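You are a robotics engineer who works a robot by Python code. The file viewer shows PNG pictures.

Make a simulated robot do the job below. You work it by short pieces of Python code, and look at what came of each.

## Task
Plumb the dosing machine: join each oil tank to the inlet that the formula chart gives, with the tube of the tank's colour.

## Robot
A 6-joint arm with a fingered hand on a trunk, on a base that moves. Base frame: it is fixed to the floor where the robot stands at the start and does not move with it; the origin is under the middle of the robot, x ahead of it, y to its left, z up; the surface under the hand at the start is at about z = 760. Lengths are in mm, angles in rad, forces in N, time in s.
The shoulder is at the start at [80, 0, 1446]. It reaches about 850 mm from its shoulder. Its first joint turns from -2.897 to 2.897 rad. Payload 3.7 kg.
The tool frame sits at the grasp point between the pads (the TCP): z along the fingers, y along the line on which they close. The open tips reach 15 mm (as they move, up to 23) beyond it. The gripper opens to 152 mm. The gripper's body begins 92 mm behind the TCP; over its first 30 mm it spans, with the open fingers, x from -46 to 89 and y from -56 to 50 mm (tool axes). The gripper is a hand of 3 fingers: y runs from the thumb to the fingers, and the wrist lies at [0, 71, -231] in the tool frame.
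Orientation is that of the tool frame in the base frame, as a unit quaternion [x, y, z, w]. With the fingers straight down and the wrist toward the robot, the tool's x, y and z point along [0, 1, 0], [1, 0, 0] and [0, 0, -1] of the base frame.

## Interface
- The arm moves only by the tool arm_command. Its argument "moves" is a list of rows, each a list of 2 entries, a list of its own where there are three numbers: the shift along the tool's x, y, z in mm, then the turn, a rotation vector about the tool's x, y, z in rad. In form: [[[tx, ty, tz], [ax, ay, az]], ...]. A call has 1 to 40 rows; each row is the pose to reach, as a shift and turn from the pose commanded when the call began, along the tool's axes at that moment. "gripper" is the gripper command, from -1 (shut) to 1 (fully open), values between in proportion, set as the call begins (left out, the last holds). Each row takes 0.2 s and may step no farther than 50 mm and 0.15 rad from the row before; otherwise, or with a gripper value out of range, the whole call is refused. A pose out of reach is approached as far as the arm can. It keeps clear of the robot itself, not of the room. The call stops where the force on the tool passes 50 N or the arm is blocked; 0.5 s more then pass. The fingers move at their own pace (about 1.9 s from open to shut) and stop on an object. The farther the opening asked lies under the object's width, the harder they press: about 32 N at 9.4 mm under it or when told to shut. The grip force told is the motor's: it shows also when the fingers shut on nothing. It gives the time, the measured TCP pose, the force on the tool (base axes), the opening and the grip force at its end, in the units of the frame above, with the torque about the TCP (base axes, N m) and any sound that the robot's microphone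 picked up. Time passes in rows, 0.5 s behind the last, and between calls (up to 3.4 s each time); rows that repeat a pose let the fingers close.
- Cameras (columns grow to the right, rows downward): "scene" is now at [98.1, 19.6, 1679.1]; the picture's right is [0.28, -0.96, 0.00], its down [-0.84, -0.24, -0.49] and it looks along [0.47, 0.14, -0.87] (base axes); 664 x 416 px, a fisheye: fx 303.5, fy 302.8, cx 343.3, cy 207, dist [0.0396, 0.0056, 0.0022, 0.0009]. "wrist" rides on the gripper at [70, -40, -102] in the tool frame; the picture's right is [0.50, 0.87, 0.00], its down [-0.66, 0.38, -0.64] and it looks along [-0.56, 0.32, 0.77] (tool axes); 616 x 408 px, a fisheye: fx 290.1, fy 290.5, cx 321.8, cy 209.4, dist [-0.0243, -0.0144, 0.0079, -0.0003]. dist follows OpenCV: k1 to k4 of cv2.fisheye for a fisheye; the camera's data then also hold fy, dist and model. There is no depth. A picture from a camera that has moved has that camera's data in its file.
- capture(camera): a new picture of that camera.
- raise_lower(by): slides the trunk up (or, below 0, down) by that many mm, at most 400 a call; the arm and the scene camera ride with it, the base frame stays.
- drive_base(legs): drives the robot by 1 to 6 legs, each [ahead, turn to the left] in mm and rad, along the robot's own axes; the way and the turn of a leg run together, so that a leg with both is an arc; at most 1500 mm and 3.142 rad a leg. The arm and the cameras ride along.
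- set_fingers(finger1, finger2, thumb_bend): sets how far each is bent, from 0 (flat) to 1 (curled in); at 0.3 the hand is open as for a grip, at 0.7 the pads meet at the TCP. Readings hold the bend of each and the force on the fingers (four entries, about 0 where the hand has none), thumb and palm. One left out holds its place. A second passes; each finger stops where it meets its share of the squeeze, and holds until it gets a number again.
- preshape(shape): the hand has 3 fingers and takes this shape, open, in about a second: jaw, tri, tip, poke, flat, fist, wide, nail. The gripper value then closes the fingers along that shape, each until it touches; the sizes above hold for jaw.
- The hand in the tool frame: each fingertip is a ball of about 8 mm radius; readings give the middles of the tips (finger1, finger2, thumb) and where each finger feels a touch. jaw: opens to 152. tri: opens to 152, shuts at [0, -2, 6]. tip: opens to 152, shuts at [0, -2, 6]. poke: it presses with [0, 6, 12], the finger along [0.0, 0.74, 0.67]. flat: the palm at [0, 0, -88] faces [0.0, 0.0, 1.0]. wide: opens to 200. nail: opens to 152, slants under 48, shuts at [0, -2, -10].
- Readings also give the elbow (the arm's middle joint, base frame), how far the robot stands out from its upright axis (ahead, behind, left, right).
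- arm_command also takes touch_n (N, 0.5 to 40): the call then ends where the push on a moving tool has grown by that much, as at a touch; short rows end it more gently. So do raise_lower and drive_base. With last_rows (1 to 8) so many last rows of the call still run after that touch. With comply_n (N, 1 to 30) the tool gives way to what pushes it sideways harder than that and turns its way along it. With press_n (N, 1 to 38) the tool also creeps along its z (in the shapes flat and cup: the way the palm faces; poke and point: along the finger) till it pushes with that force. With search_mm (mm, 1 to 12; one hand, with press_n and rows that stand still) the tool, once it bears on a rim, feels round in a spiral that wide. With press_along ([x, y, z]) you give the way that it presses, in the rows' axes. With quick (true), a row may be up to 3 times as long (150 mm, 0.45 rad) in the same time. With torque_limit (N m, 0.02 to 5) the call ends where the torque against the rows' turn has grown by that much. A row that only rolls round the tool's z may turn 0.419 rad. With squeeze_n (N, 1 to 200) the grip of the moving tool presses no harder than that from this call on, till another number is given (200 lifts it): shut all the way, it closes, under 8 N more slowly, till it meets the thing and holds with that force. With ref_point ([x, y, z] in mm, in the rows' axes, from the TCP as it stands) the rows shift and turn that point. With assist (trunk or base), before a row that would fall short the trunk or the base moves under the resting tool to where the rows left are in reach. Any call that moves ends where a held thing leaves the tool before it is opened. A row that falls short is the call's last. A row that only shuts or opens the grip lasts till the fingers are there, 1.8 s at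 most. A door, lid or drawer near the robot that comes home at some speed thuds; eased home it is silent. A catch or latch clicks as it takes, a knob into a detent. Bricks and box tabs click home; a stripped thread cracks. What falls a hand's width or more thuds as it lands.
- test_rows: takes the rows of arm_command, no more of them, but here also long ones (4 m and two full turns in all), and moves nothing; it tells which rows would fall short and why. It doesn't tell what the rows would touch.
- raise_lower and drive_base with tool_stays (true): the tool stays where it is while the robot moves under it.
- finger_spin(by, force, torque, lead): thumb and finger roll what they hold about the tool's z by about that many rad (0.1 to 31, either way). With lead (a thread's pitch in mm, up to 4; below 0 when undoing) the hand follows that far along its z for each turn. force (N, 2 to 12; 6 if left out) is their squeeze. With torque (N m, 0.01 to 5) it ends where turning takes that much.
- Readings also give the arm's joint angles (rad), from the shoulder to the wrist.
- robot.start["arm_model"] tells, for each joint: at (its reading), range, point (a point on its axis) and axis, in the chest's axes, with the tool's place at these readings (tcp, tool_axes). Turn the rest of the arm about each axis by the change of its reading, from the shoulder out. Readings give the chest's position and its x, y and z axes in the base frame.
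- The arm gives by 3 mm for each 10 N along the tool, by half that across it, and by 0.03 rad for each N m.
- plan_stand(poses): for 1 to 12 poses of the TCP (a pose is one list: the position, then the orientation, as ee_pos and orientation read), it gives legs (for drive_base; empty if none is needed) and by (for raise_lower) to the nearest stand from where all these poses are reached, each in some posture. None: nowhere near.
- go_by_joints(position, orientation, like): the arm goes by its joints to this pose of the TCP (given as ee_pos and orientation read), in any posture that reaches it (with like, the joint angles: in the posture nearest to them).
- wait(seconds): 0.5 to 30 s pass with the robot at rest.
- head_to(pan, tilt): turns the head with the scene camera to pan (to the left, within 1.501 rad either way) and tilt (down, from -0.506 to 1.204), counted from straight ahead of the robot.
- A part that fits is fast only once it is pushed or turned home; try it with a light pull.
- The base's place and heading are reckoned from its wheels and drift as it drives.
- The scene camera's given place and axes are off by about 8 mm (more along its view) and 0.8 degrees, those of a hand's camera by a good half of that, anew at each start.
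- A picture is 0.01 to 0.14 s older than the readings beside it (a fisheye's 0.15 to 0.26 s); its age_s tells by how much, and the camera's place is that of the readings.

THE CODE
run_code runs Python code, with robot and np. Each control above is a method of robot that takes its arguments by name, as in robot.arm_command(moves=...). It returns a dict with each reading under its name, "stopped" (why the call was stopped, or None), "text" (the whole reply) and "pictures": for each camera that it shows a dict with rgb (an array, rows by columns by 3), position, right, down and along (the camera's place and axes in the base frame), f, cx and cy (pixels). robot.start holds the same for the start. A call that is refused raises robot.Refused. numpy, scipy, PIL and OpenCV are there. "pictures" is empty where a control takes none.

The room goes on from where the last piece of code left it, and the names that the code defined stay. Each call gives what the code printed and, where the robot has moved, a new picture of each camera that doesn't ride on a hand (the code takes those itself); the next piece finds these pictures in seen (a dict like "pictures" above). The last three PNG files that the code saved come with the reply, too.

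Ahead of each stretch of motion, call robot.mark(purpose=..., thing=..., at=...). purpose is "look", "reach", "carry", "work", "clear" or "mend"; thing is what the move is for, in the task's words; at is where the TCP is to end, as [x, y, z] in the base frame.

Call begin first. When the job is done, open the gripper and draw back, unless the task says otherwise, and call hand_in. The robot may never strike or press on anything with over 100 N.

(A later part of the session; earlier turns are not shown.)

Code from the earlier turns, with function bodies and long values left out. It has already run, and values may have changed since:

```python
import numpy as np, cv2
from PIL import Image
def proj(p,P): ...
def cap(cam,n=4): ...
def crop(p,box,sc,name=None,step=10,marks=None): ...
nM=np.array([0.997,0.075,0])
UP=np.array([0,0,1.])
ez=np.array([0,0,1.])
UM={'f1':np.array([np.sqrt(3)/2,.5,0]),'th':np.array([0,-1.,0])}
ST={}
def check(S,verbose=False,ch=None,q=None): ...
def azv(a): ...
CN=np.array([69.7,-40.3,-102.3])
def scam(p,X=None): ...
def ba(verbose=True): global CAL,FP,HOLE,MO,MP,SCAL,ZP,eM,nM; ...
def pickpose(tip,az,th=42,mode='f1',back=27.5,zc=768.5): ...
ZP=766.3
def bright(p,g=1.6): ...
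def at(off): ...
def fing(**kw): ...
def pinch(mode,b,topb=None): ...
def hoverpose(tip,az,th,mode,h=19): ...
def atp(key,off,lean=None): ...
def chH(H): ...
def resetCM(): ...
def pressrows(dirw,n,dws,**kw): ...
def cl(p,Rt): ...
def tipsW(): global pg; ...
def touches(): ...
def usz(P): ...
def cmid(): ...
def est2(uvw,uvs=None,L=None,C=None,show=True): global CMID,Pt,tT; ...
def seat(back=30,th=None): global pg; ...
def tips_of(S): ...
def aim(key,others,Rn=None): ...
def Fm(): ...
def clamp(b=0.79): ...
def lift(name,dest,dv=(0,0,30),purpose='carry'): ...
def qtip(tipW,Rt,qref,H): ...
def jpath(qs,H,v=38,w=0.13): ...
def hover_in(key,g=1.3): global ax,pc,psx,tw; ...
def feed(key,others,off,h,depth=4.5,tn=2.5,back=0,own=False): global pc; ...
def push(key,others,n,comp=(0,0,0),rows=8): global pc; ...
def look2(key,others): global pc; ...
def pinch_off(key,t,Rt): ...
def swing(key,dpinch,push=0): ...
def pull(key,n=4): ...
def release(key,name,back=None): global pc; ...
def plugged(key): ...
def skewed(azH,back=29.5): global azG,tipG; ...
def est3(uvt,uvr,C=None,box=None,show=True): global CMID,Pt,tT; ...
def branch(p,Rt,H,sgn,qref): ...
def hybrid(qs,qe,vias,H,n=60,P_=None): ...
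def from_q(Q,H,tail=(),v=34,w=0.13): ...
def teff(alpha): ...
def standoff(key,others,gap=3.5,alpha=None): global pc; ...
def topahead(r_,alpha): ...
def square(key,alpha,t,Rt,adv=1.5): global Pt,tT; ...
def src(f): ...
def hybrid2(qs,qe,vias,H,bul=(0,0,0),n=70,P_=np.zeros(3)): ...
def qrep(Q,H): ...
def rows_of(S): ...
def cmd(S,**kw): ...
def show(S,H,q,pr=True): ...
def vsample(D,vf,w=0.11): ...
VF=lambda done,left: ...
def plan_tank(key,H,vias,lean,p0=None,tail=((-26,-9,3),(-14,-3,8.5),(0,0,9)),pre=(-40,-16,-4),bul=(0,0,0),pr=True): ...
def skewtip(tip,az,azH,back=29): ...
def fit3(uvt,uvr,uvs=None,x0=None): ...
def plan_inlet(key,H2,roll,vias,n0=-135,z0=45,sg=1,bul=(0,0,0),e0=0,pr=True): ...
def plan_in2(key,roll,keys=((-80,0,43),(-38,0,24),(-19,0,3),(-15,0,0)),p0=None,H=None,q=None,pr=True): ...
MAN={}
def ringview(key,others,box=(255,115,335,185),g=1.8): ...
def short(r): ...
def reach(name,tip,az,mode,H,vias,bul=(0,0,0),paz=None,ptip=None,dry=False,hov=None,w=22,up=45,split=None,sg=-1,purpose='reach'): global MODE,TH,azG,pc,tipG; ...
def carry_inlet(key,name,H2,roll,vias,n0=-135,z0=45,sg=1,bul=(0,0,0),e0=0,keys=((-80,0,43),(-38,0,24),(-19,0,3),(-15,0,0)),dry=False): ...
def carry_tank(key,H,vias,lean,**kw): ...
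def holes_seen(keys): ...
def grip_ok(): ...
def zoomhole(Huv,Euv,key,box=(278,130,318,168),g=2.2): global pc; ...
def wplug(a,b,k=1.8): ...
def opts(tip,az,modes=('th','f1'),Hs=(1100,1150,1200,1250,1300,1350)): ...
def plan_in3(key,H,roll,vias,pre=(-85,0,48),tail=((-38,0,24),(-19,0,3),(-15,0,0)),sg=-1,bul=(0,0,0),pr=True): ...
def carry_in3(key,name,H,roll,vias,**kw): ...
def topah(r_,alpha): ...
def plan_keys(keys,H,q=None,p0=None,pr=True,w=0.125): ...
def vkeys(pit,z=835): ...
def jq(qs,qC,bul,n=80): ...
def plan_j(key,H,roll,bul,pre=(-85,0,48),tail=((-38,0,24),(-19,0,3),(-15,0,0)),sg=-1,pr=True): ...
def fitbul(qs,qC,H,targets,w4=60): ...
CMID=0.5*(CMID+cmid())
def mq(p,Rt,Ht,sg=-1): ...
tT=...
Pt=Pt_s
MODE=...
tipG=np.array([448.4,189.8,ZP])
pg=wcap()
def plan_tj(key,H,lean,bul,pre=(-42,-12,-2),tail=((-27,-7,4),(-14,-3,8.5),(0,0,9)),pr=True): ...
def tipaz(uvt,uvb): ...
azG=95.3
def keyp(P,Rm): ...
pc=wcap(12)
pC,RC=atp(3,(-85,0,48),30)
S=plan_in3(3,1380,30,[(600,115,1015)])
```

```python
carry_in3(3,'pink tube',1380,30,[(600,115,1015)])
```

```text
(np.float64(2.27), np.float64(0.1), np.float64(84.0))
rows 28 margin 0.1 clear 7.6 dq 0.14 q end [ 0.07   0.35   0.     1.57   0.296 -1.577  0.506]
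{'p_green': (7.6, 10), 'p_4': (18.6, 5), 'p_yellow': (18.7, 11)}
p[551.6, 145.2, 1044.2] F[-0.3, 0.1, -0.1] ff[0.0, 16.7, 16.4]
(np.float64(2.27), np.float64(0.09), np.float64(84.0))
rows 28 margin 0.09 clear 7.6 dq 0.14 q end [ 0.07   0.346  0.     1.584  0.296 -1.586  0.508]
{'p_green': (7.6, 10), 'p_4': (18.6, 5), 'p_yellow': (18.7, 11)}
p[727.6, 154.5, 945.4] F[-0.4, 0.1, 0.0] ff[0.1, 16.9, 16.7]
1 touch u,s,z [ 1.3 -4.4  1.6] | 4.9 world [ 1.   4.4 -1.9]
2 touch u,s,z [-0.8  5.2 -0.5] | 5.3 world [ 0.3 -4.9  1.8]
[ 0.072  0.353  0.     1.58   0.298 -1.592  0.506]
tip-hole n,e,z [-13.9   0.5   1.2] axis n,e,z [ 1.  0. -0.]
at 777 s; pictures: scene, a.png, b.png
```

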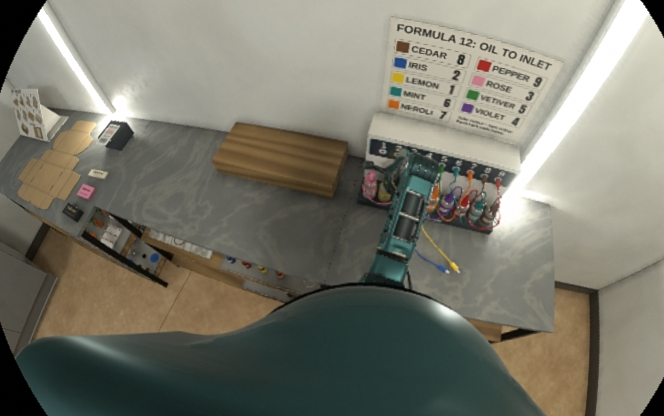

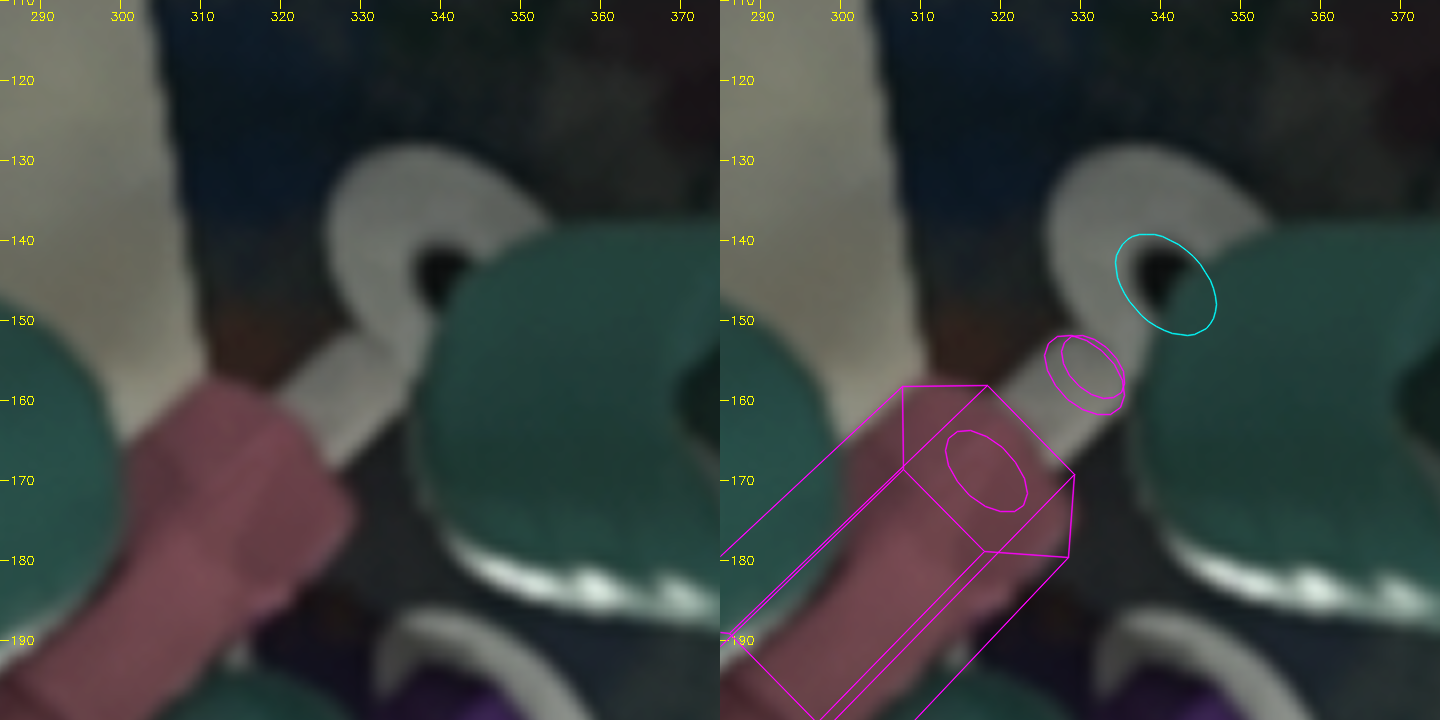

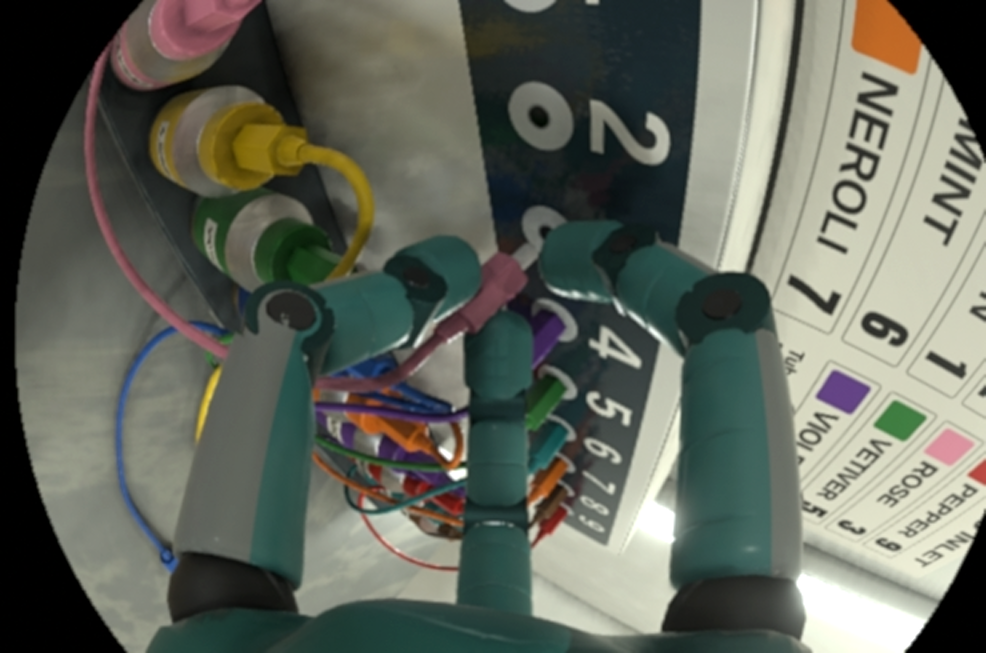

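```python
O=[2]; t,Rt,h,off=aim(3,O); ringview(3,O,(300,115,380,185)); import shutil; shutil.copy('a.png','b.png')
robot.mark(purpose='work',thing='pink tube into inlet 3',at=(ST['p']+off+nM*(h+12)).round().tolist())
t,Rt,h,off=standoff(3,O,gap=4.0); ringview(3,O,(300,120,370,190))
```

```text
pose fix [-0.2  0.8 -0.8]
end gap 10.8 off e,z [-1.4 -0.4] misalign 0.3
pose fix [-0.2  0.8 -0.8]
[342. 147.]
pose fix [-0.2  0.8 -0.8]
end gap 10.8 off e,z [-1.4 -0.4] misalign 0.3
{'p_green': (8.8, 10), 'p_4': (12.7, 5), 'p_yellow': (17.1, 11)}
p[734.0, 153.9, 944.7] F[0.0, -0.2, -0.2] ff[0.1, 16.8, 16.7]
pose fix [-0.2  0.9 -0.8]
end gap 3.8 off e,z [-0.3 -0.3] misalign 0.2
pose fix [-0.2  0.9 -0.8]
[335.1 152.3]
at 779 s; pictures: scene, b.png, a.png
```

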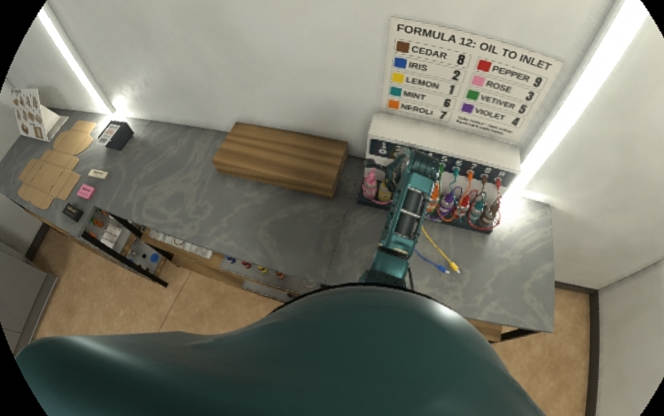

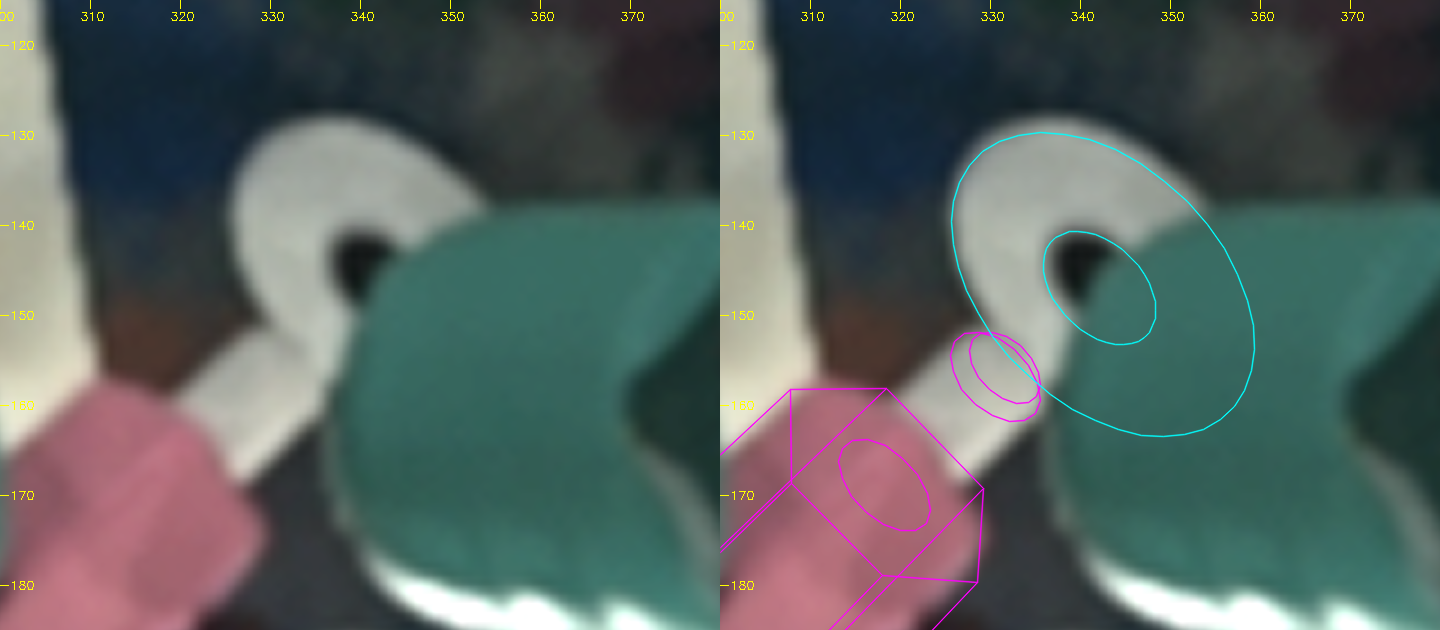

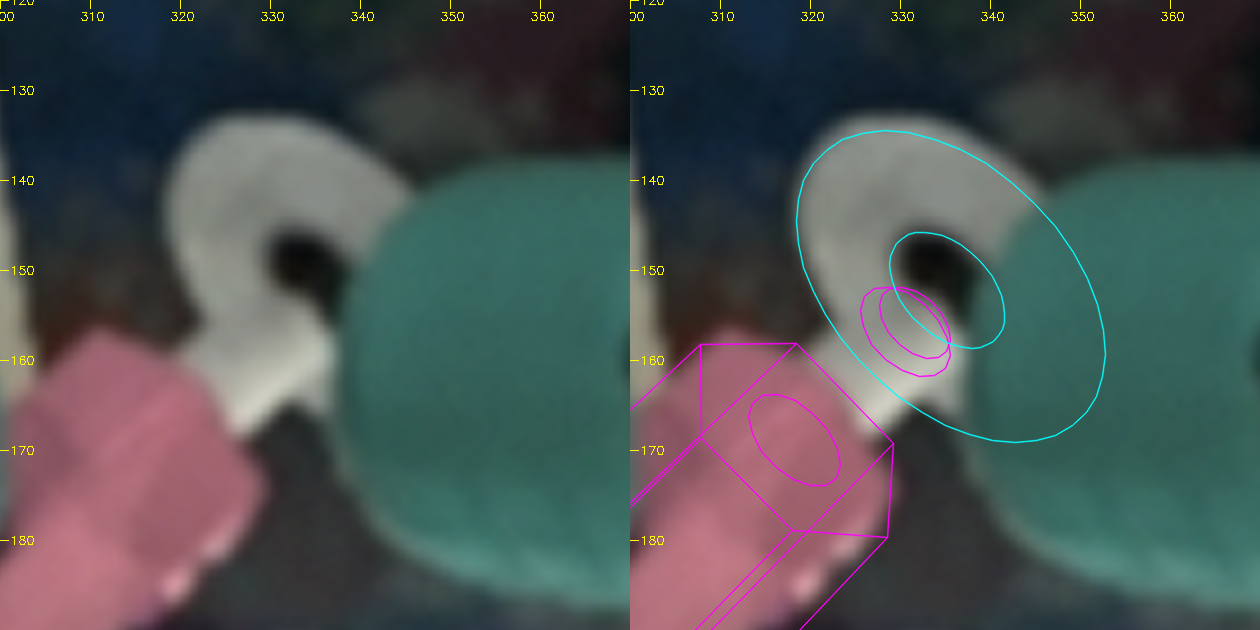

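```python
MAN[3]=(335.0,151.8); t,Rt,h,off=aim(3,[2,3])
t,Rt,h,off=feed(3,O,off,h); ringview(3,O,(295,120,365,190))
```

```text
pose fix [-0.5  0.9 -0.6]
end gap 4.1 off e,z [-0.4 -0.5] misalign 0.2
p[741.1, 153.8, 944.4] F[0.0, -0.8, 0.8] ff[0.0, 17.6, 17.2] STOP in row 10: the force on the tool changed by as much as was ask
1 touch u,s,z [ 0.9 -4.3  2.4] | 5.0 world [ 1.5  4.  -2.6]
2 touch u,s,z [-0.9  4.7 -0.2] | 4.8 world [ 0.4 -4.5  1.4]
pose fix [-0.4  1.1 -1.2]
end gap -3.0 off e,z [-0.4  0.2] misalign 0.2
pose fix [-0.4  1.1 -1.2]
[328.7 159.7]
at 781 s; pictures: scene, a.png
```

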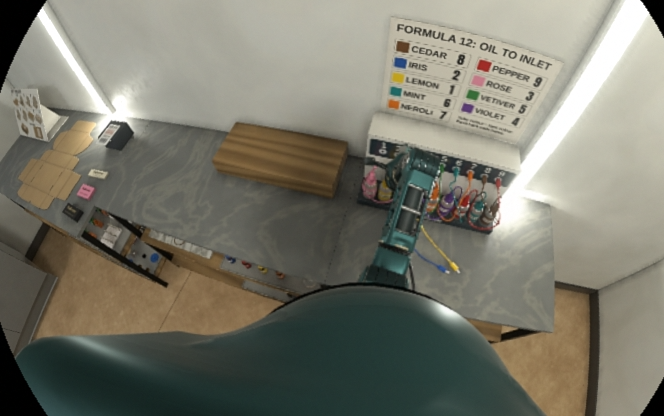

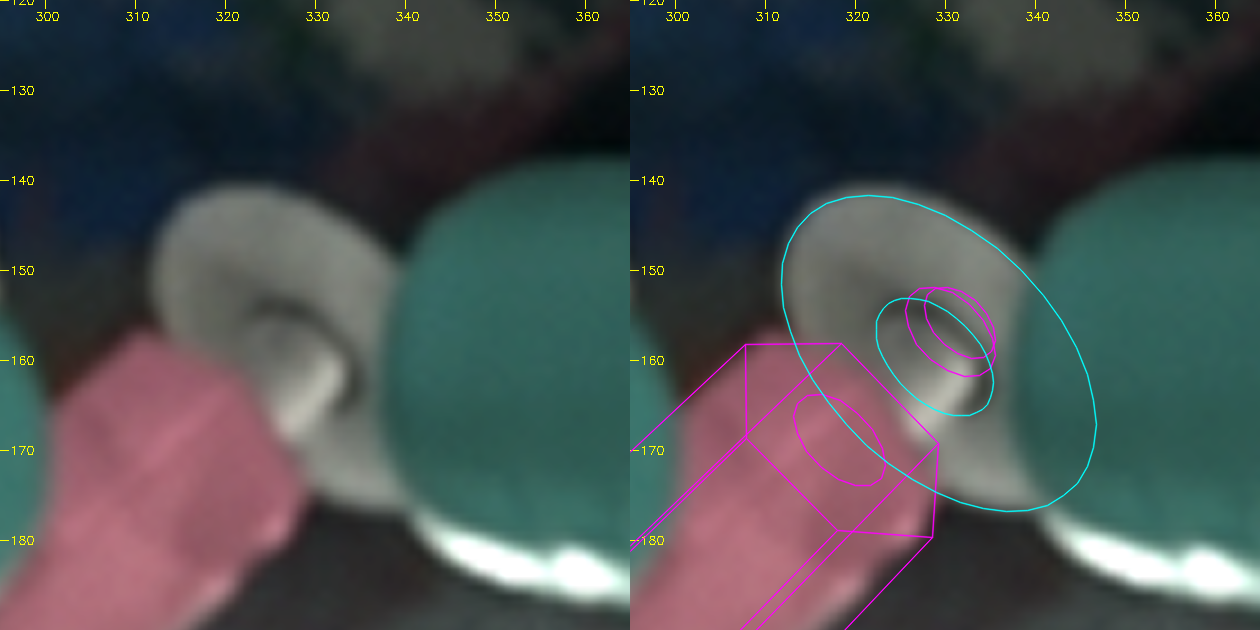

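```python
print(usz(ST['tips'][0]),usz(Pt),usz(CMID))
```

```text
[22.9  0.3  6. ] [ 8.8  2.5 27. ] [-6.7 -1.1  6. ]
at 781 s; pictures: none, as the robot has not moved
```

```python
for r_ in (22.9,19,16,13,11): print(r_,topah(r_,36.4),'dist to plug axis',round(np.linalg.norm(np.cross(UM['f1']*r_+ez*6-Pt,tT)),1))
```

```text
22.9 [-4.1, -3.3, -4.4] dist to plug axis 23.8
19 [-6.4, -5.6, -6.7] dist to plug axis 20.7
16 [-8.2, -7.4, -8.5] dist to plug axis 18.3
13 [-9.9, -9.2, -10.2] dist to plug axis 15.8
11 [-11.1, -10.3, -11.4] dist to plug axis 14.2
at 781 s; pictures: none, as the robot has not moved
```

```python
fing(finger1=0.688); touches(); print(usz(ST['tips'][0]),ST['r']['bend'])
r=push(3,O,9,comp=-UP*0.0)
```

```text
p[741.1, 153.8, 944.3] F[-0.2, 0.0, -0.4] ff[0.0, 17.6, 17.1]
1 touch u,s,z [ 0.6 -4.2  1.9] | 4.7 world [ 0.9  3.9 -2.5]
2 touch u,s,z [-0.7  4.9 -0.4] | 5.0 world [ 0.3 -4.7  1.7]
[12.8 -0.9  6.3] [0.68, 0.69, 0.68]
p[744.7, 154.3, 943.0] F[-8.3, -0.6, -0.2] ff[0.1, 18.7, 17.4]
1 touch u,s,z [ 0.3 -4.2  2.9] | 5.1 world [ 1.6  3.7 -3.2]
2 touch u,s,z [-0.   4.5 -0.1] | 4.5 world [ 0.9 -4.   1.9]
moved n,e,z [ 3.6  0.2 -1.3] F [-8.3  0.1 -0.2]
pose fix [0.4 0.9 0. ]
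end gap -6.4 off e,z [-0.1  0.9] misalign 0.2
at 784 s; pictures: scene, a.png
```

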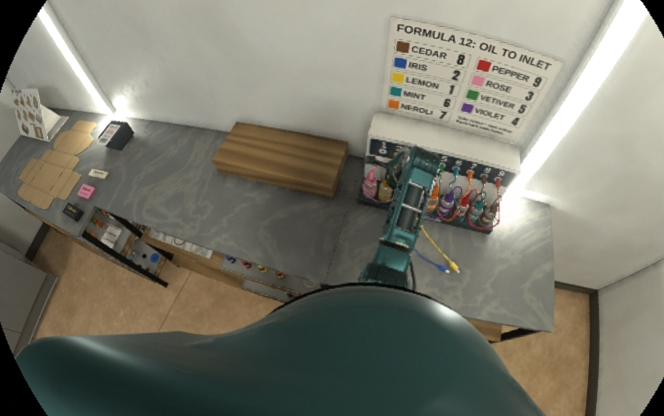

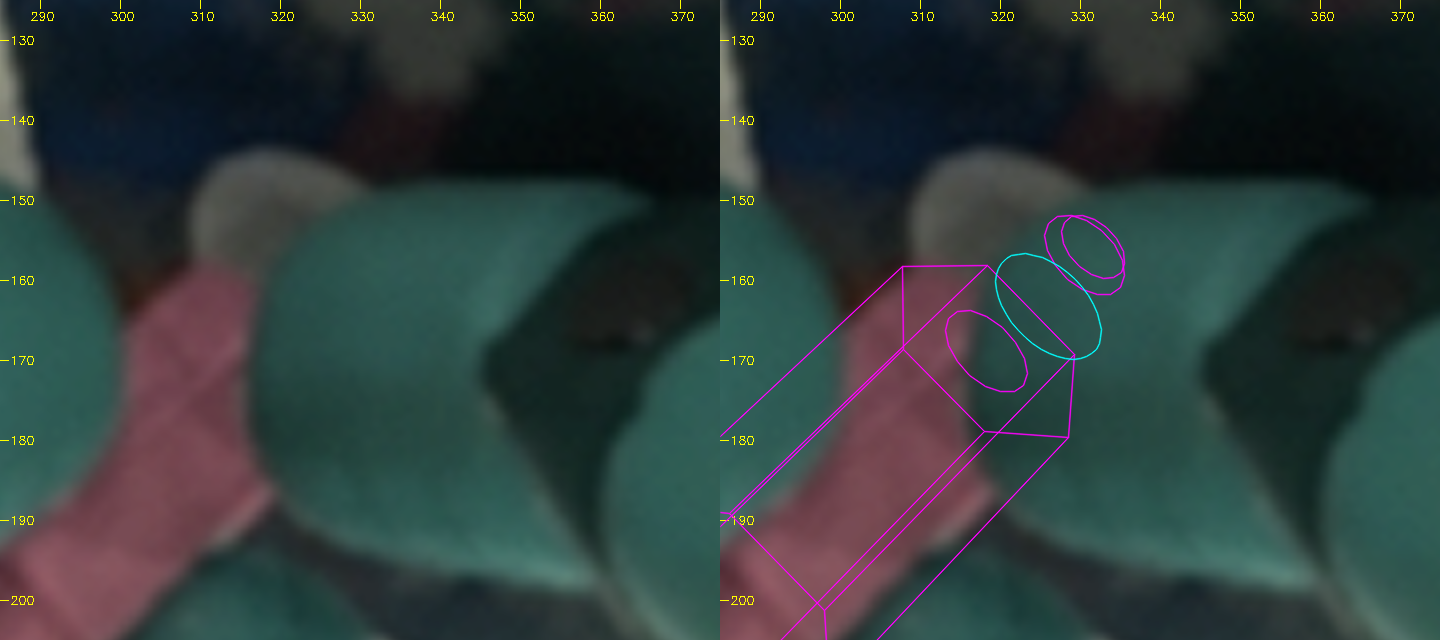

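```python
pinch(MODE,0.82,0.70); touches(); print(usz(ST['tips'][0]))
r=push(3,O,18,comp=UP*0.7)
```

```text
p[744.8, 155.2, 944.2] F[-7.5, 0.0, 1.8] ff[3.9, 20.4, 20.5]
0 touch u,s,z [-4.2  0.3  4.6] | 6.3 world [ 1.4 -2.5 -5.6]
1 touch u,s,z [-0.7 -5.6  1.6] | 5.9 world [-0.3  4.6 -3.7]
2 touch u,s,z [-1.   5.2 -1.1] | 5.4 world [-0.3 -5.   2. ]
[ 9.3 -0.1  7.4]
p[750.1, 157.9, 945.7] F[-18.2, 1.2, 3.1] ff[23.1, 16.7, 18.9] HEARD snap
0 touch u,s,z [-0.2  2.1  6.2] | 6.5 world [ 5.4 -2.4 -2.9]
1 touch u,s,z [-0.5 -5.4  2. ] | 5.8 world [ 0.2  4.5 -3.7]
2 touch u,s,z [-0.7  4.9 -0.2] | 5.0 world [ 0.5 -4.7  1.6]
moved n,e,z [5.5 2.2 1.5] F [-18.    2.7   3.1]
pose fix [0.9 1.4 0.2]
end gap -12.5 off e,z [-2.7 -2.2] misalign 0.2
at 787 s; pictures: scene, a.png
```

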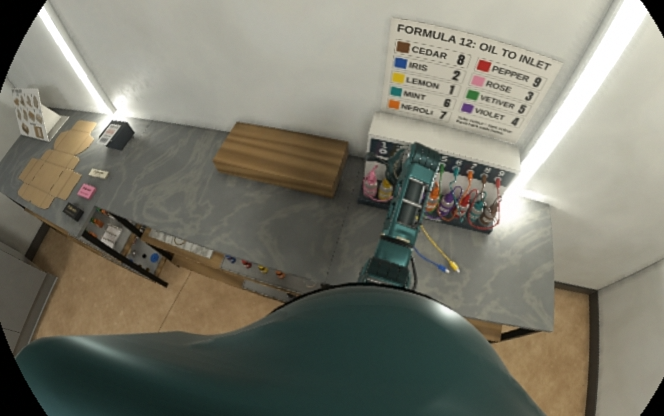

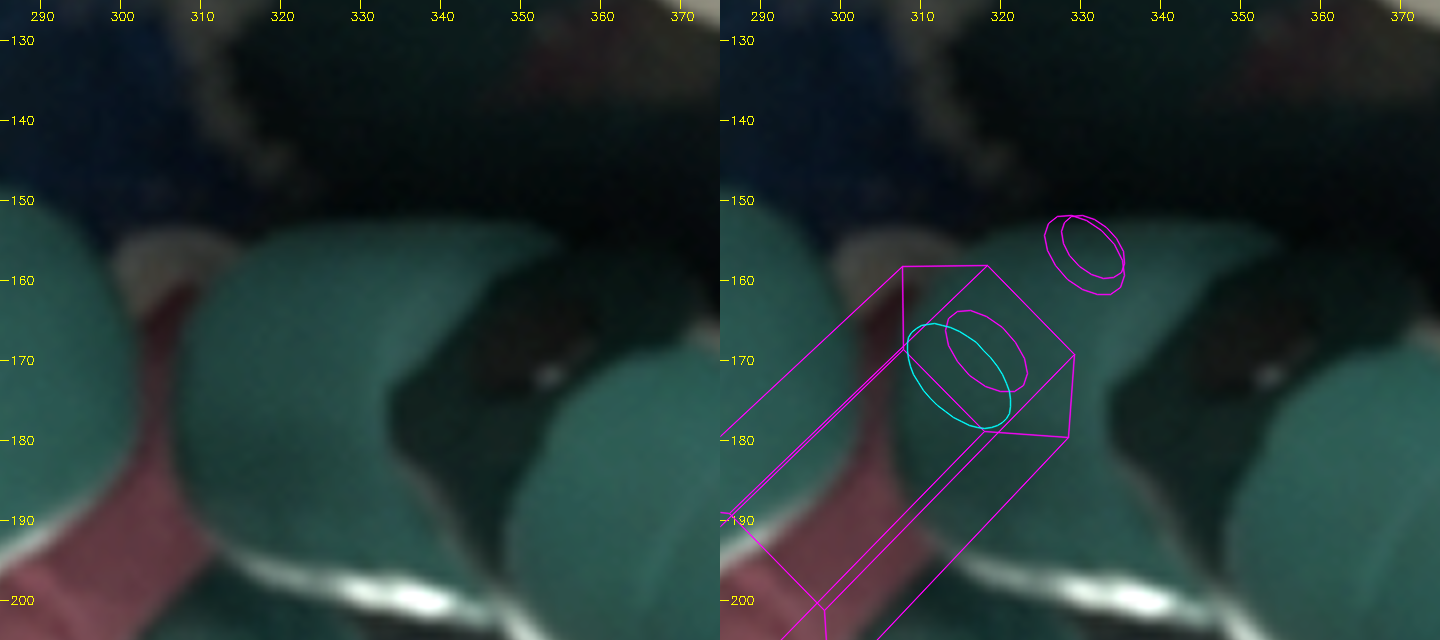

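```python
if pull(3):
    touches(); print(ST['r']['bend'])
    release(3,'pink tube at inlet 3')
    print(ST['p'],ST['q'])
```

```text
p[749.4, 156.0, 944.4] F[4.7, 2.1, -0.6] ff[0.3, 19.9, 21.2]
pull moved 0.9 F along 4.9
1 touch u,s,z [ 0.5 -3.9  1.7] | 4.3 world [ 0.8  3.6 -2.2]
2 touch u,s,z [0.5 5.  0.5] | 5.1 world [ 1.8 -4.3  2.1]
[0.7, 0.68, 0.68]
p[745.3, 155.6, 947.0] F[-0.6, 0.2, 2.5] ff[2.7, 0.1, 0.0]
rows 5 margin 0.24 clear 13.5 dq 0.09 q end [ 0.016  0.315  0.     1.822  0.291 -1.765  0.611]
p[700.0, 178.7, 988.5] F[1.0, 0.7, 0.2] ff[0.1, 0.0, 0.0]
[700.  178.7 988.5] [ 0.009  0.316  0.     1.808  0.283 -1.754  0.616]
at 792 s; pictures: scene, a.png
```

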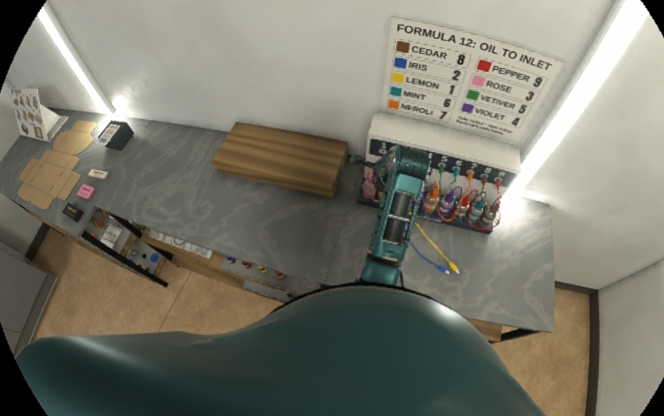

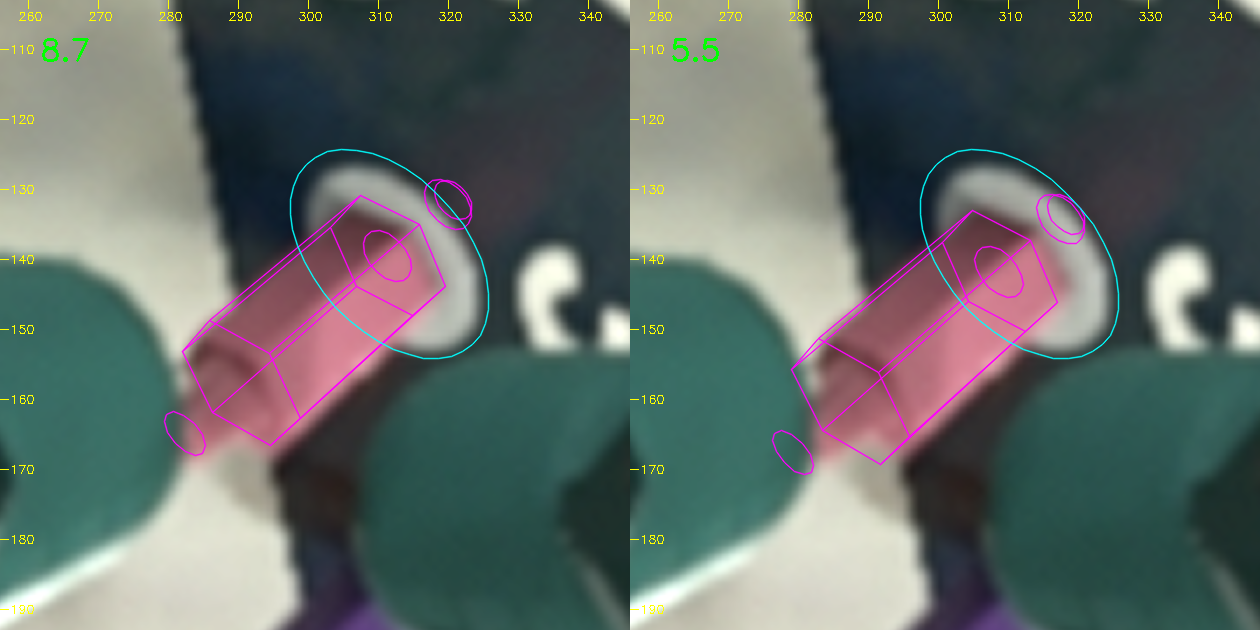

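```python
psx=cap('scene',8); c=scam(psx)
Image.fromarray(crop(psx,(400,200,480,290),11,None,10)).save('a.png')
Image.fromarray(cv2.resize(bright(pc,1.2)['rgb'],None,fx=1.6,fy=1.6,interpolation=cv2.INTER_CUBIC)).save('b.png')
print(proj(c,np.array([536.2,-50.1,ZP])),proj(c,np.array([546.8,-82.3,ZP])))
tipB=np.array([536.2,-50.1,ZP]); azB=-100.6
for az_ in (-94,-100): opts(tipB,az_,Hs=(1100,1150,1200,1250,1300,1350,1390))
```

```text
[447.293 271.474] [457.859 271.355]
th -94 {'table': (7.5, 0), 'tanks': (80.2, 43), 'caps': (86.2, 43)} [(1100, 0.23, 1.64, 80), (1150, 0.2, 1.49, 80), (1200, 0.18, 1.3, 80), (1250, 0.17, 1.04, 80), (1300, 0.17, 0.63, 80)] [-0.121  0.454  0.     0.632 -1.528 -1.84  -1.093]
f1 -94 {'table': (7.5, 10), 'tanks': (70.5, 39), 'caps': (73.9, 39)} [(1100, 0.27, 2.13, 71), (1150, 0.43, 2.02, 71), (1200, 0.59, 1.89, 71), (1250, 0.54, 1.74, 71), (1300, 0.42, 1.55, 71), (1350, 0.28, 1.33, 71), (1390, 0.13, 1.1, 71)] [ 0.012  0.155  0.     1.097 -0.783 -0.806  2.875]
th -100 {'table': (7.5, 0), 'tanks': (53.6, 43), 'caps': (59.6, 43)} [(1100, 0.15, 1.52, 54), (1150, 0.12, 1.36, 54), (1200, 0.09, 1.16, 54), (1250, 0.08, 0.87, 54)] [-0.102  0.445  0.     0.866 -1.569 -1.925 -1.326]
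f1 -100 {'table': (7.5, 10), 'tanks': (62.6, 39), 'caps': (65.7, 39)} [(1100, 0.25, 2.04, 63), (1150, 0.4, 1.94, 63), (1200, 0.54, 1.81, 63), (1250, 0.43, 1.66, 63), (1300, 0.31, 1.47, 63), (1350, 0.16, 1.23, 63), (1390, -0.0, 0.99, 63)] [ 0.005  0.233  0.     0.986 -0.834 -0.86   3.006]
at 792 s; pictures: a.png, b.png
```

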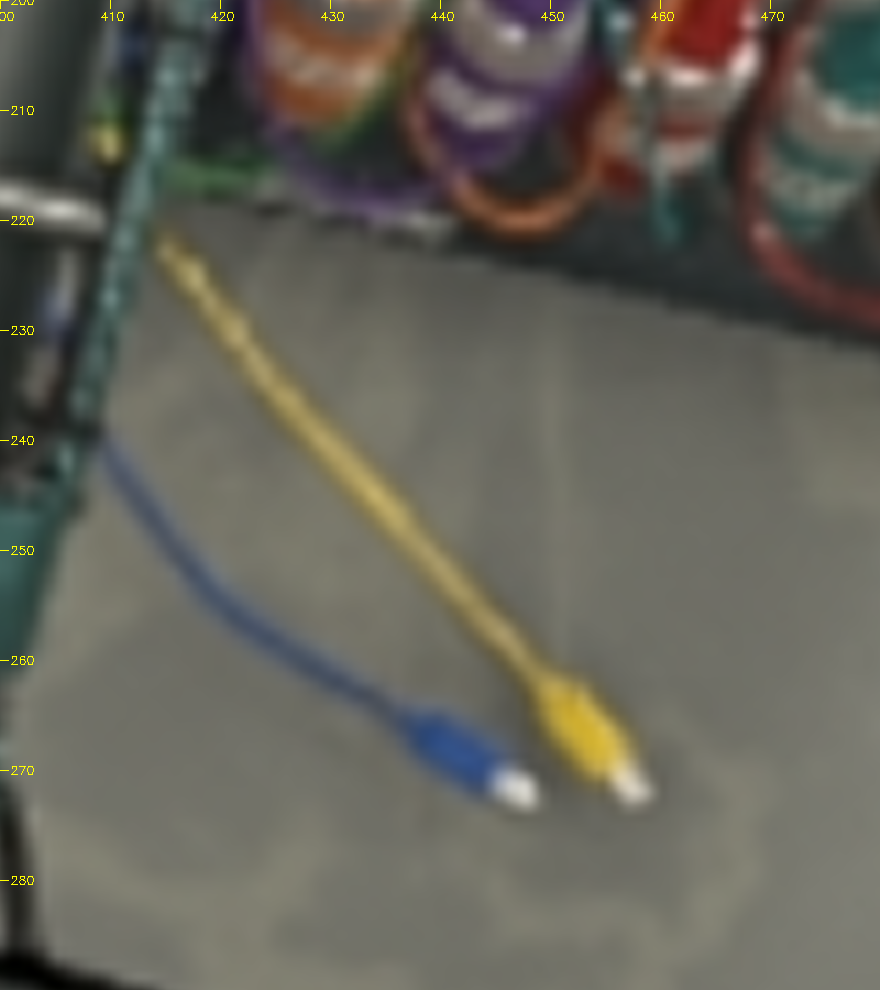

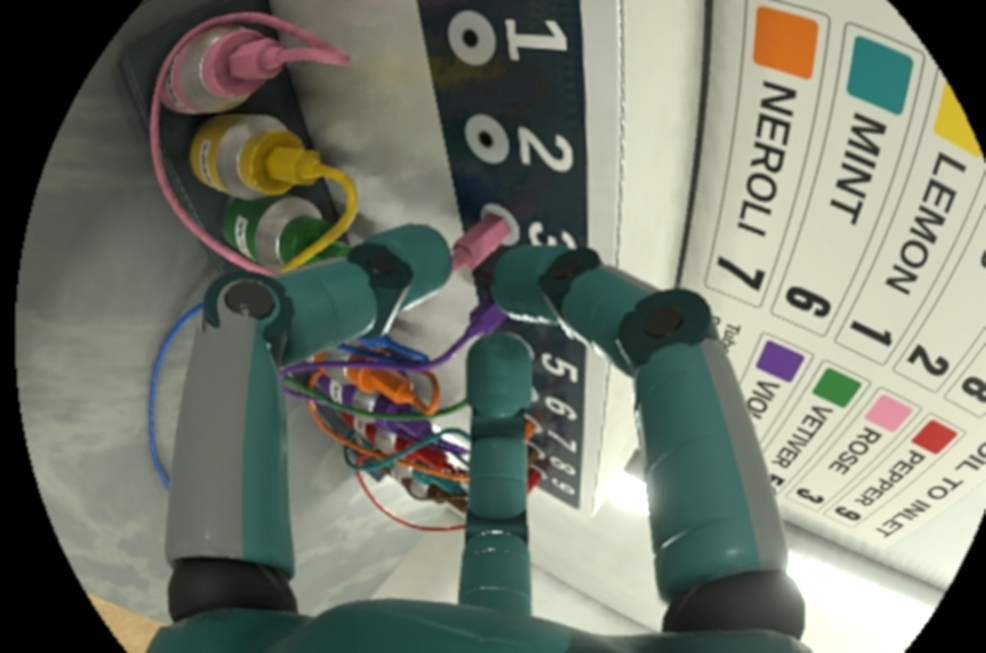

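```python
H=ST['ch'][2]; print(H); azH=-97; tp=skewtip(tipB,azB,azH)
ph,Rh=hoverpose(tp,azH,55,'f1'); pk=pickpose(tp,azH,55,'f1',30,769.8)[0]; print(ph,pk,mq(ph,Rh,H),mq(pk,Rh,H),mq(pk+[0,0,30],Rh,H))
print('camera at hover / pick',ph+Rh@CN,pk+Rh@CN)
reach('blue tube, free plug',tp,azH,'f1',H,[(620,110,975),(570,25,915)],paz=azB,ptip=tipB,dry=True)
```

```text
1378.3
[558.212  -8.896 800.72 ] [541.606 -21.011 781.72 ] (np.float64(1378.3), 0.14, 1.14, 26) (np.float64(1378.3), 0.11, 1.11, 7) (np.float64(1378.3), 0.23, 1.28, 37)
camera at hover / pick [634.845  42.886 892.336] [618.239  30.771 873.336]
turn,margin,clear (np.float64(1.95), np.float64(0.25), np.float64(55.0)) pick {'table': (7.5, 10), 'tanks': (64.7, 39), 'caps': (67.9, 39)} drop 0
0 [691. 172. 988.] [-0.003  0.286  0.     1.847  0.256 -1.735  0.676] 0.27 58
1 [676. 162. 987.] [-0.027  0.232  0.     1.911  0.2   -1.696  0.798] 0.31 64
2 [662. 151. 985.] [-0.05   0.187  0.     1.957  0.144 -1.657  0.921] 0.35 71
3 [648. 139. 983.] [-0.071  0.149  0.     1.99   0.088 -1.617  1.044] 0.39 76
4 [636. 128. 980.] [-0.089  0.118  0.     2.01   0.032 -1.578  1.167] 0.43 82
5 [625. 116. 977.] [-0.103  0.094  0.     2.019 -0.024 -1.538  1.291] 0.47 87
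6 [615. 104. 973.] [-0.112  0.077  0.     2.018 -0.08  -1.499  1.413] 0.51 92
7 [606.  91. 967.] [-0.116  0.064  0.     2.006 -0.135 -1.461  1.534] 0.55 96
8 [597.  77. 959.] [-0.114  0.055  0.     1.982 -0.19  -1.422  1.654] 0.58 98
9 [589.  63. 950.] [-0.107  0.052  0.     1.948 -0.245 -1.384  1.775] 0.62 101
10 [582.  50. 940.] [-0.097  0.053  0.     1.903 -0.301 -1.344  1.899] 0.66 100
11 [575.  37. 928.] [-0.085  0.059  0.     1.846 -0.36  -1.303  2.027] 0.7 99
12 [570.  25. 915.] [-0.072  0.072  0.     1.779 -0.421 -1.26   2.163] 0.75 96
13 [566.  14. 900.] [-0.06   0.089  0.     1.695 -0.488 -1.213  2.309] 0.69 87
14 [562.   4. 880.] [-0.045  0.115  0.     1.584 -0.561 -1.162  2.468] 0.53 76
15 [559.  -6. 855.] [-0.028  0.157  0.     1.432 -0.643 -1.104  2.65 ] 0.35 64
16 [558.  -9. 820.] [-0.023  0.194  0.     1.245 -0.712 -1.001  2.793] 0.21 45
17 [558.  -9. 801.] [-0.023  0.214  0.     1.14  -0.751 -0.939  2.861] 0.14 26
rows 18 margin 0.14 clear 26.5 dq 0.19 q end [-0.023  0.214  0.     1.14  -0.751 -0.939  2.861]
at 792 s; pictures: none, as the robot has not moved
```

```python
reach('blue tube, free plug',tp,azH,'f1',H,[(620,110,975),(570,25,915)],paz=azB,ptip=tipB); print(ST['p'],ST['q'],ST['ch'])
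```

```text
turn,margin,clear (np.float64(1.95), np.float64(0.25), np.float64(55.0)) pick {'table': (7.5, 10), 'tanks': (64.7, 39), 'caps': (67.9, 39)} drop 0
rows 18 margin 0.14 clear 26.5 dq 0.19 q end [-0.023  0.214  0.     1.14  -0.751 -0.939  2.861]
p[556.3, -9.9, 799.3] F[-0.2, 0.1, 0.3] ff[0.0, 0.0, 0.0]
plug [533.7 -49.6 766.5] az -106.6 moved [-2.5  0.5]
[556.3  -9.9 799.3] [-0.021  0.202  0.     1.154 -0.749 -0.937  2.855] [  84.8  128.6 1378.4]
at 796 s; pictures: scene, a.png
```

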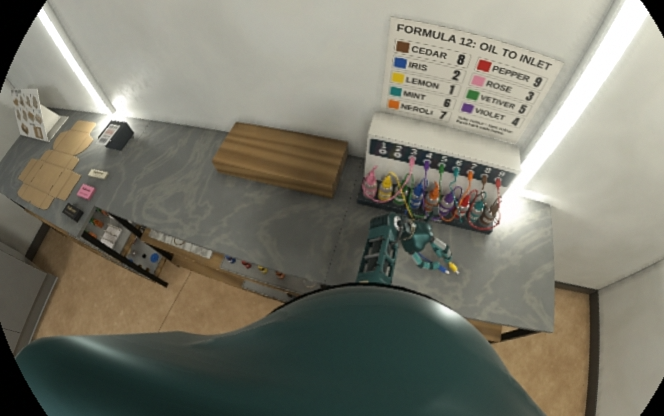

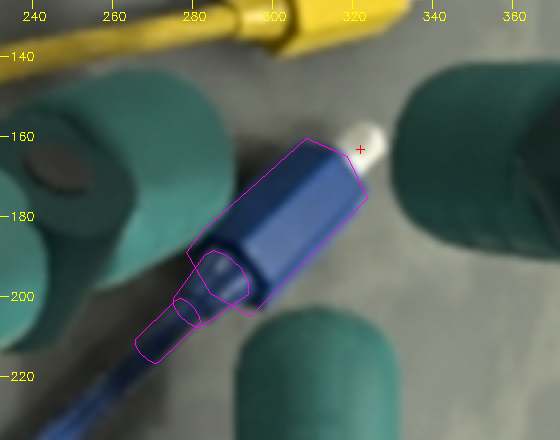

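```python
for th_ in (50,55,60):
    print(th_,[(a_,mq(*pickpose(skewtip(tipG,azG,a_),a_,th_,'f1',28.5,770),ST['ch'][2])[1],mq(*pickpose(skewtip(tipG,azG,a_),a_,th_,'f1',28.5,770),1360)[1]) for a_ in(-99,-101,-103,-105)])
print(ST['r']["joints allow a turn about the tool's z of"], robot.start['arm_model'][-1] if isinstance(robot.start['arm_model'],list) else robot.start['arm_model'].get('joints',[None])[-1])
```

```text
50 [(-99, 0.18, 0.24), (-101, 0.14, 0.2), (-103, 0.1, 0.16), (-105, 0.06, 0.12)]
55 [(-99, 0.08, 0.15), (-101, 0.04, 0.11), (-103, -0.0, 0.07), (-105, -0.04, 0.04)]
60 [(-99, -0.04, 0.05), (-101, -0.08, 0.01), (-103, -0.12, -0.02), (-105, -0.12, -0.06)]
[0.0, -1.745] None
at 796 s; pictures: none, as the robot has not moved
```

```python
TH=53; skewed(-101.5); print(mq(*pickpose(tipG,azG,TH,'f1',28.5,770),ST['ch'][2]))
W=seat(back=29.3); print(ST['q'],[l for l in ST['r']['text'].split('\n') if 'touch' in l])
Image.fromarray(crop(bright(pg,1.4),(240,110,380,240),5)).save('a.png')
```

```text
{'table': (8.3, 10), 'tanks': (63.0, 39), 'caps': (65.5, 39)}
(np.float64(1378.4), 0.07, 1.09, 8)
p[543.5, -24.6, 781.2] F[-0.1, 0.9, 0.2] ff[0.0, 0.1, 1.0] STOP in row 14: the force on the tool changed by as much as was ask
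down err [ 1.9 -1.3 -0.7]
2 touch u,s,z [-5.2  1.7 10.1] | 11.5 world [ -2.7  -4.5 -10.2]
tipsW [[525.2, -19.7, 770.1], [558.9, -28.2, 770.1]] dist 34.7
in plug frame [[27.8, -16.8, 3.6], [26.1, 17.9, 3.7]]
[ 0.03   0.22   0.     1.077 -0.757 -0.906  2.936] ['touch: [-, -, [-5.0, -20.0, 16.6]]']
at 799 s; pictures: scene, a.png
```

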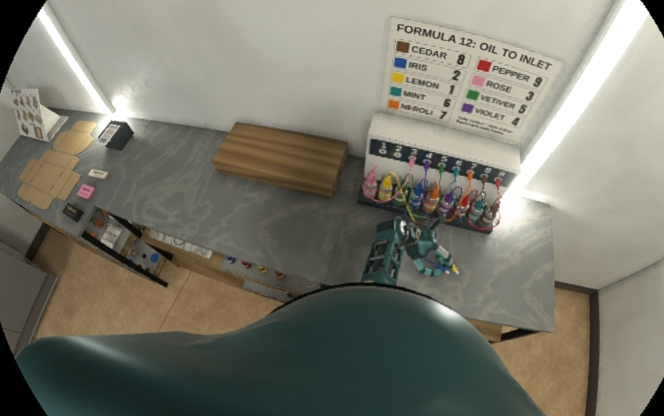

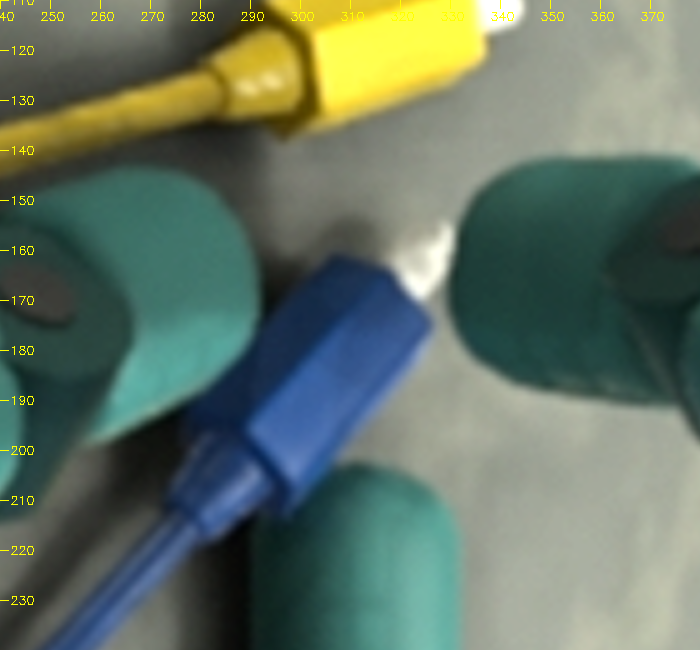

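```python
resetCM(); t=azv(azG); sft=-t*2.8+np.cross(UP,t)*-0.5
r=pressrows(-UP,1.0,[sft*.4,sft*.8,sft]); touches(); W=tipsW(); resetCM()
print('in plug frame',[np.round([(tipG-w)@t,(w-tipG)@np.cross(UP,t),w[2]-ZP],1).tolist() for w in W],ST['r']['bend'])
Image.fromarray(crop(bright(pg,1.4),(240,110,380,240),5)).save('a.png')
```

```text
p[542.2, -24.2, 781.6] F[0.5, -0.7, 0.8] ff[0.0, 0.1, 1.1]
2 touch u,s,z [-6.   1.5  9.4] | 11.2 world [ -2.3  -3.6 -10.4]
tipsW [[523.7, -17.9, 770.3], [557.4, -26.4, 770.4]] dist 34.7
in plug frame [[29.2, -18.6, 3.9], [27.5, 16.0, 3.9]] [0.64, 0.64, 0.65]
at 800 s; pictures: scene, a.png
```

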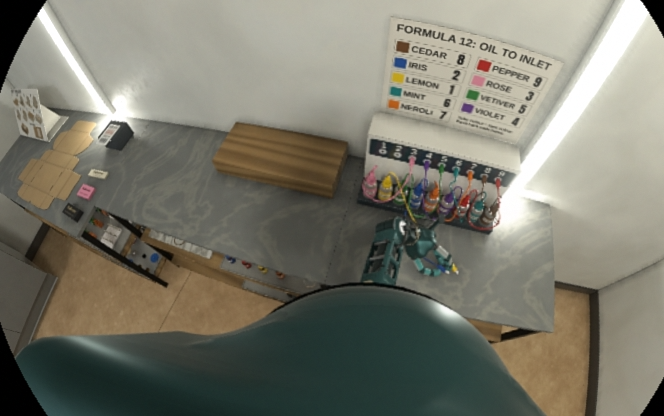

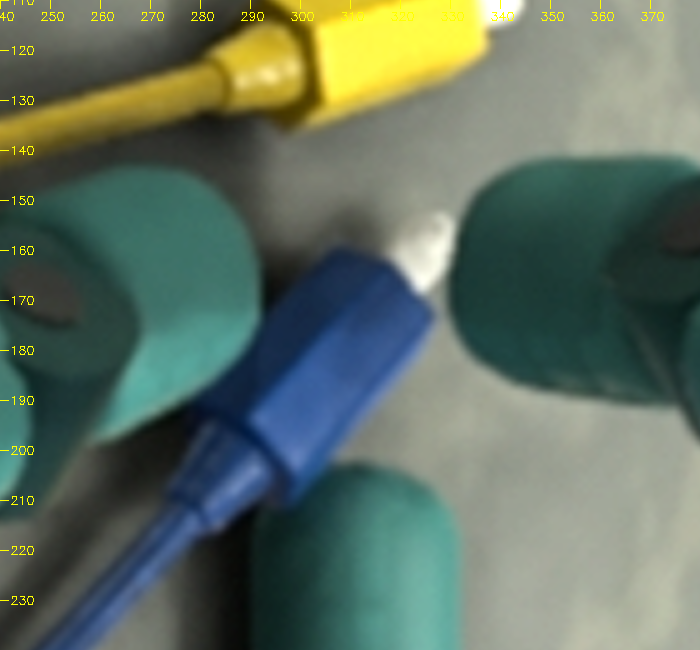

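```python
clamp(); print(usz(cmid()))
```

```text
p[543.5, -22.9, 781.4] F[-0.2, -0.7, 0.0] ff[0.0, 17.4, 15.7]
1 touch u,s,z [-1.  -5.9  4.3] | 7.4 world [ 5.2 -4.  -3.4]
2 touch u,s,z [-1.6  5.5 -0.7] | 5.8 world [-5.1  2.6 -0.8]
tipsW [[530.3, -20.1, 773.4], [553.9, -27.2, 771.2]] dist 24.8
[[20.6, 12.8, 6.1], [-11.6, 7.6, 4.2], [0.4, -13.9, 7.2]] [0.62, 0.68, 0.68]
[-7.7 -0.1  7.5]
at 801 s; pictures: scene, a.png
```

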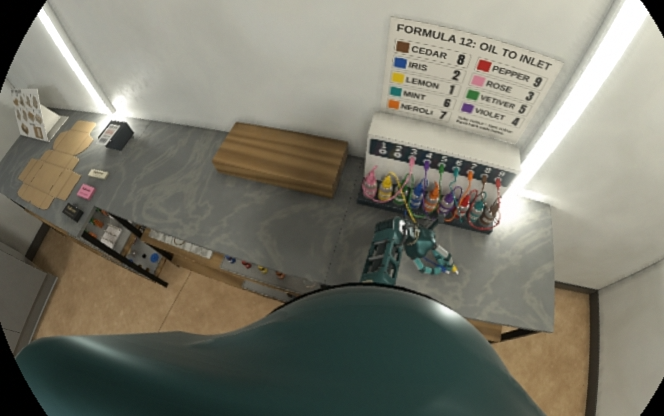

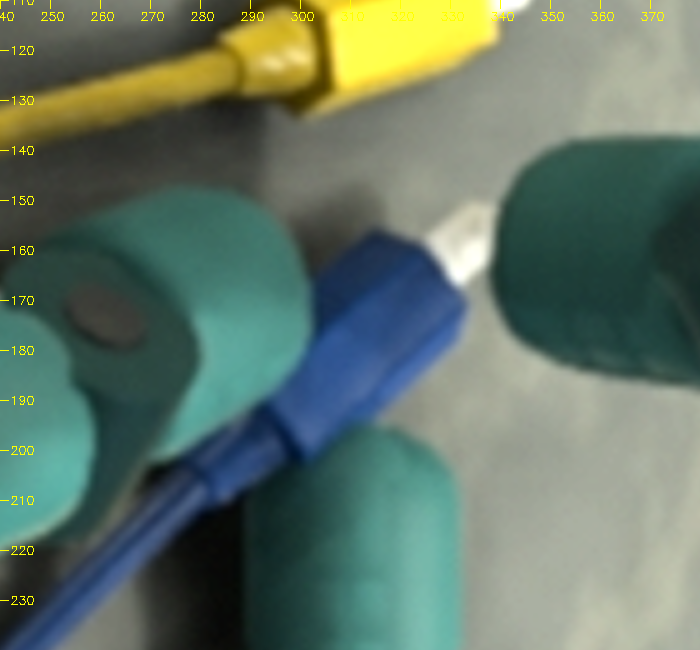

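```python
lift('blue tube to inlet 2',HOLE[2]-nM*30,(0,6,32)); print(ST['q'])
Image.fromarray(crop(bright(pc,1.4),(255,130,365,240),7)).save('b.png')
```

```text
p[543.0, -15.2, 811.7] F[-0.2, -0.9, -0.6] ff[0.1, 17.5, 15.8]
1 touch u,s,z [-1.3 -4.4  4. ] | 6.1 world [ 3.9 -3.3 -3.4]
2 touch u,s,z [-1.4  5.9 -0.1] | 6.1 world [-5.6  2.1 -1.1]
[[20.6, 12.8, 6.1], [-11.6, 7.6, 4.2], [0.4, -13.9, 7.2]]
[ 0.003  0.183  0.     1.251 -0.702 -1.026  2.847]
at 802 s; pictures: scene, a.png, b.png
```

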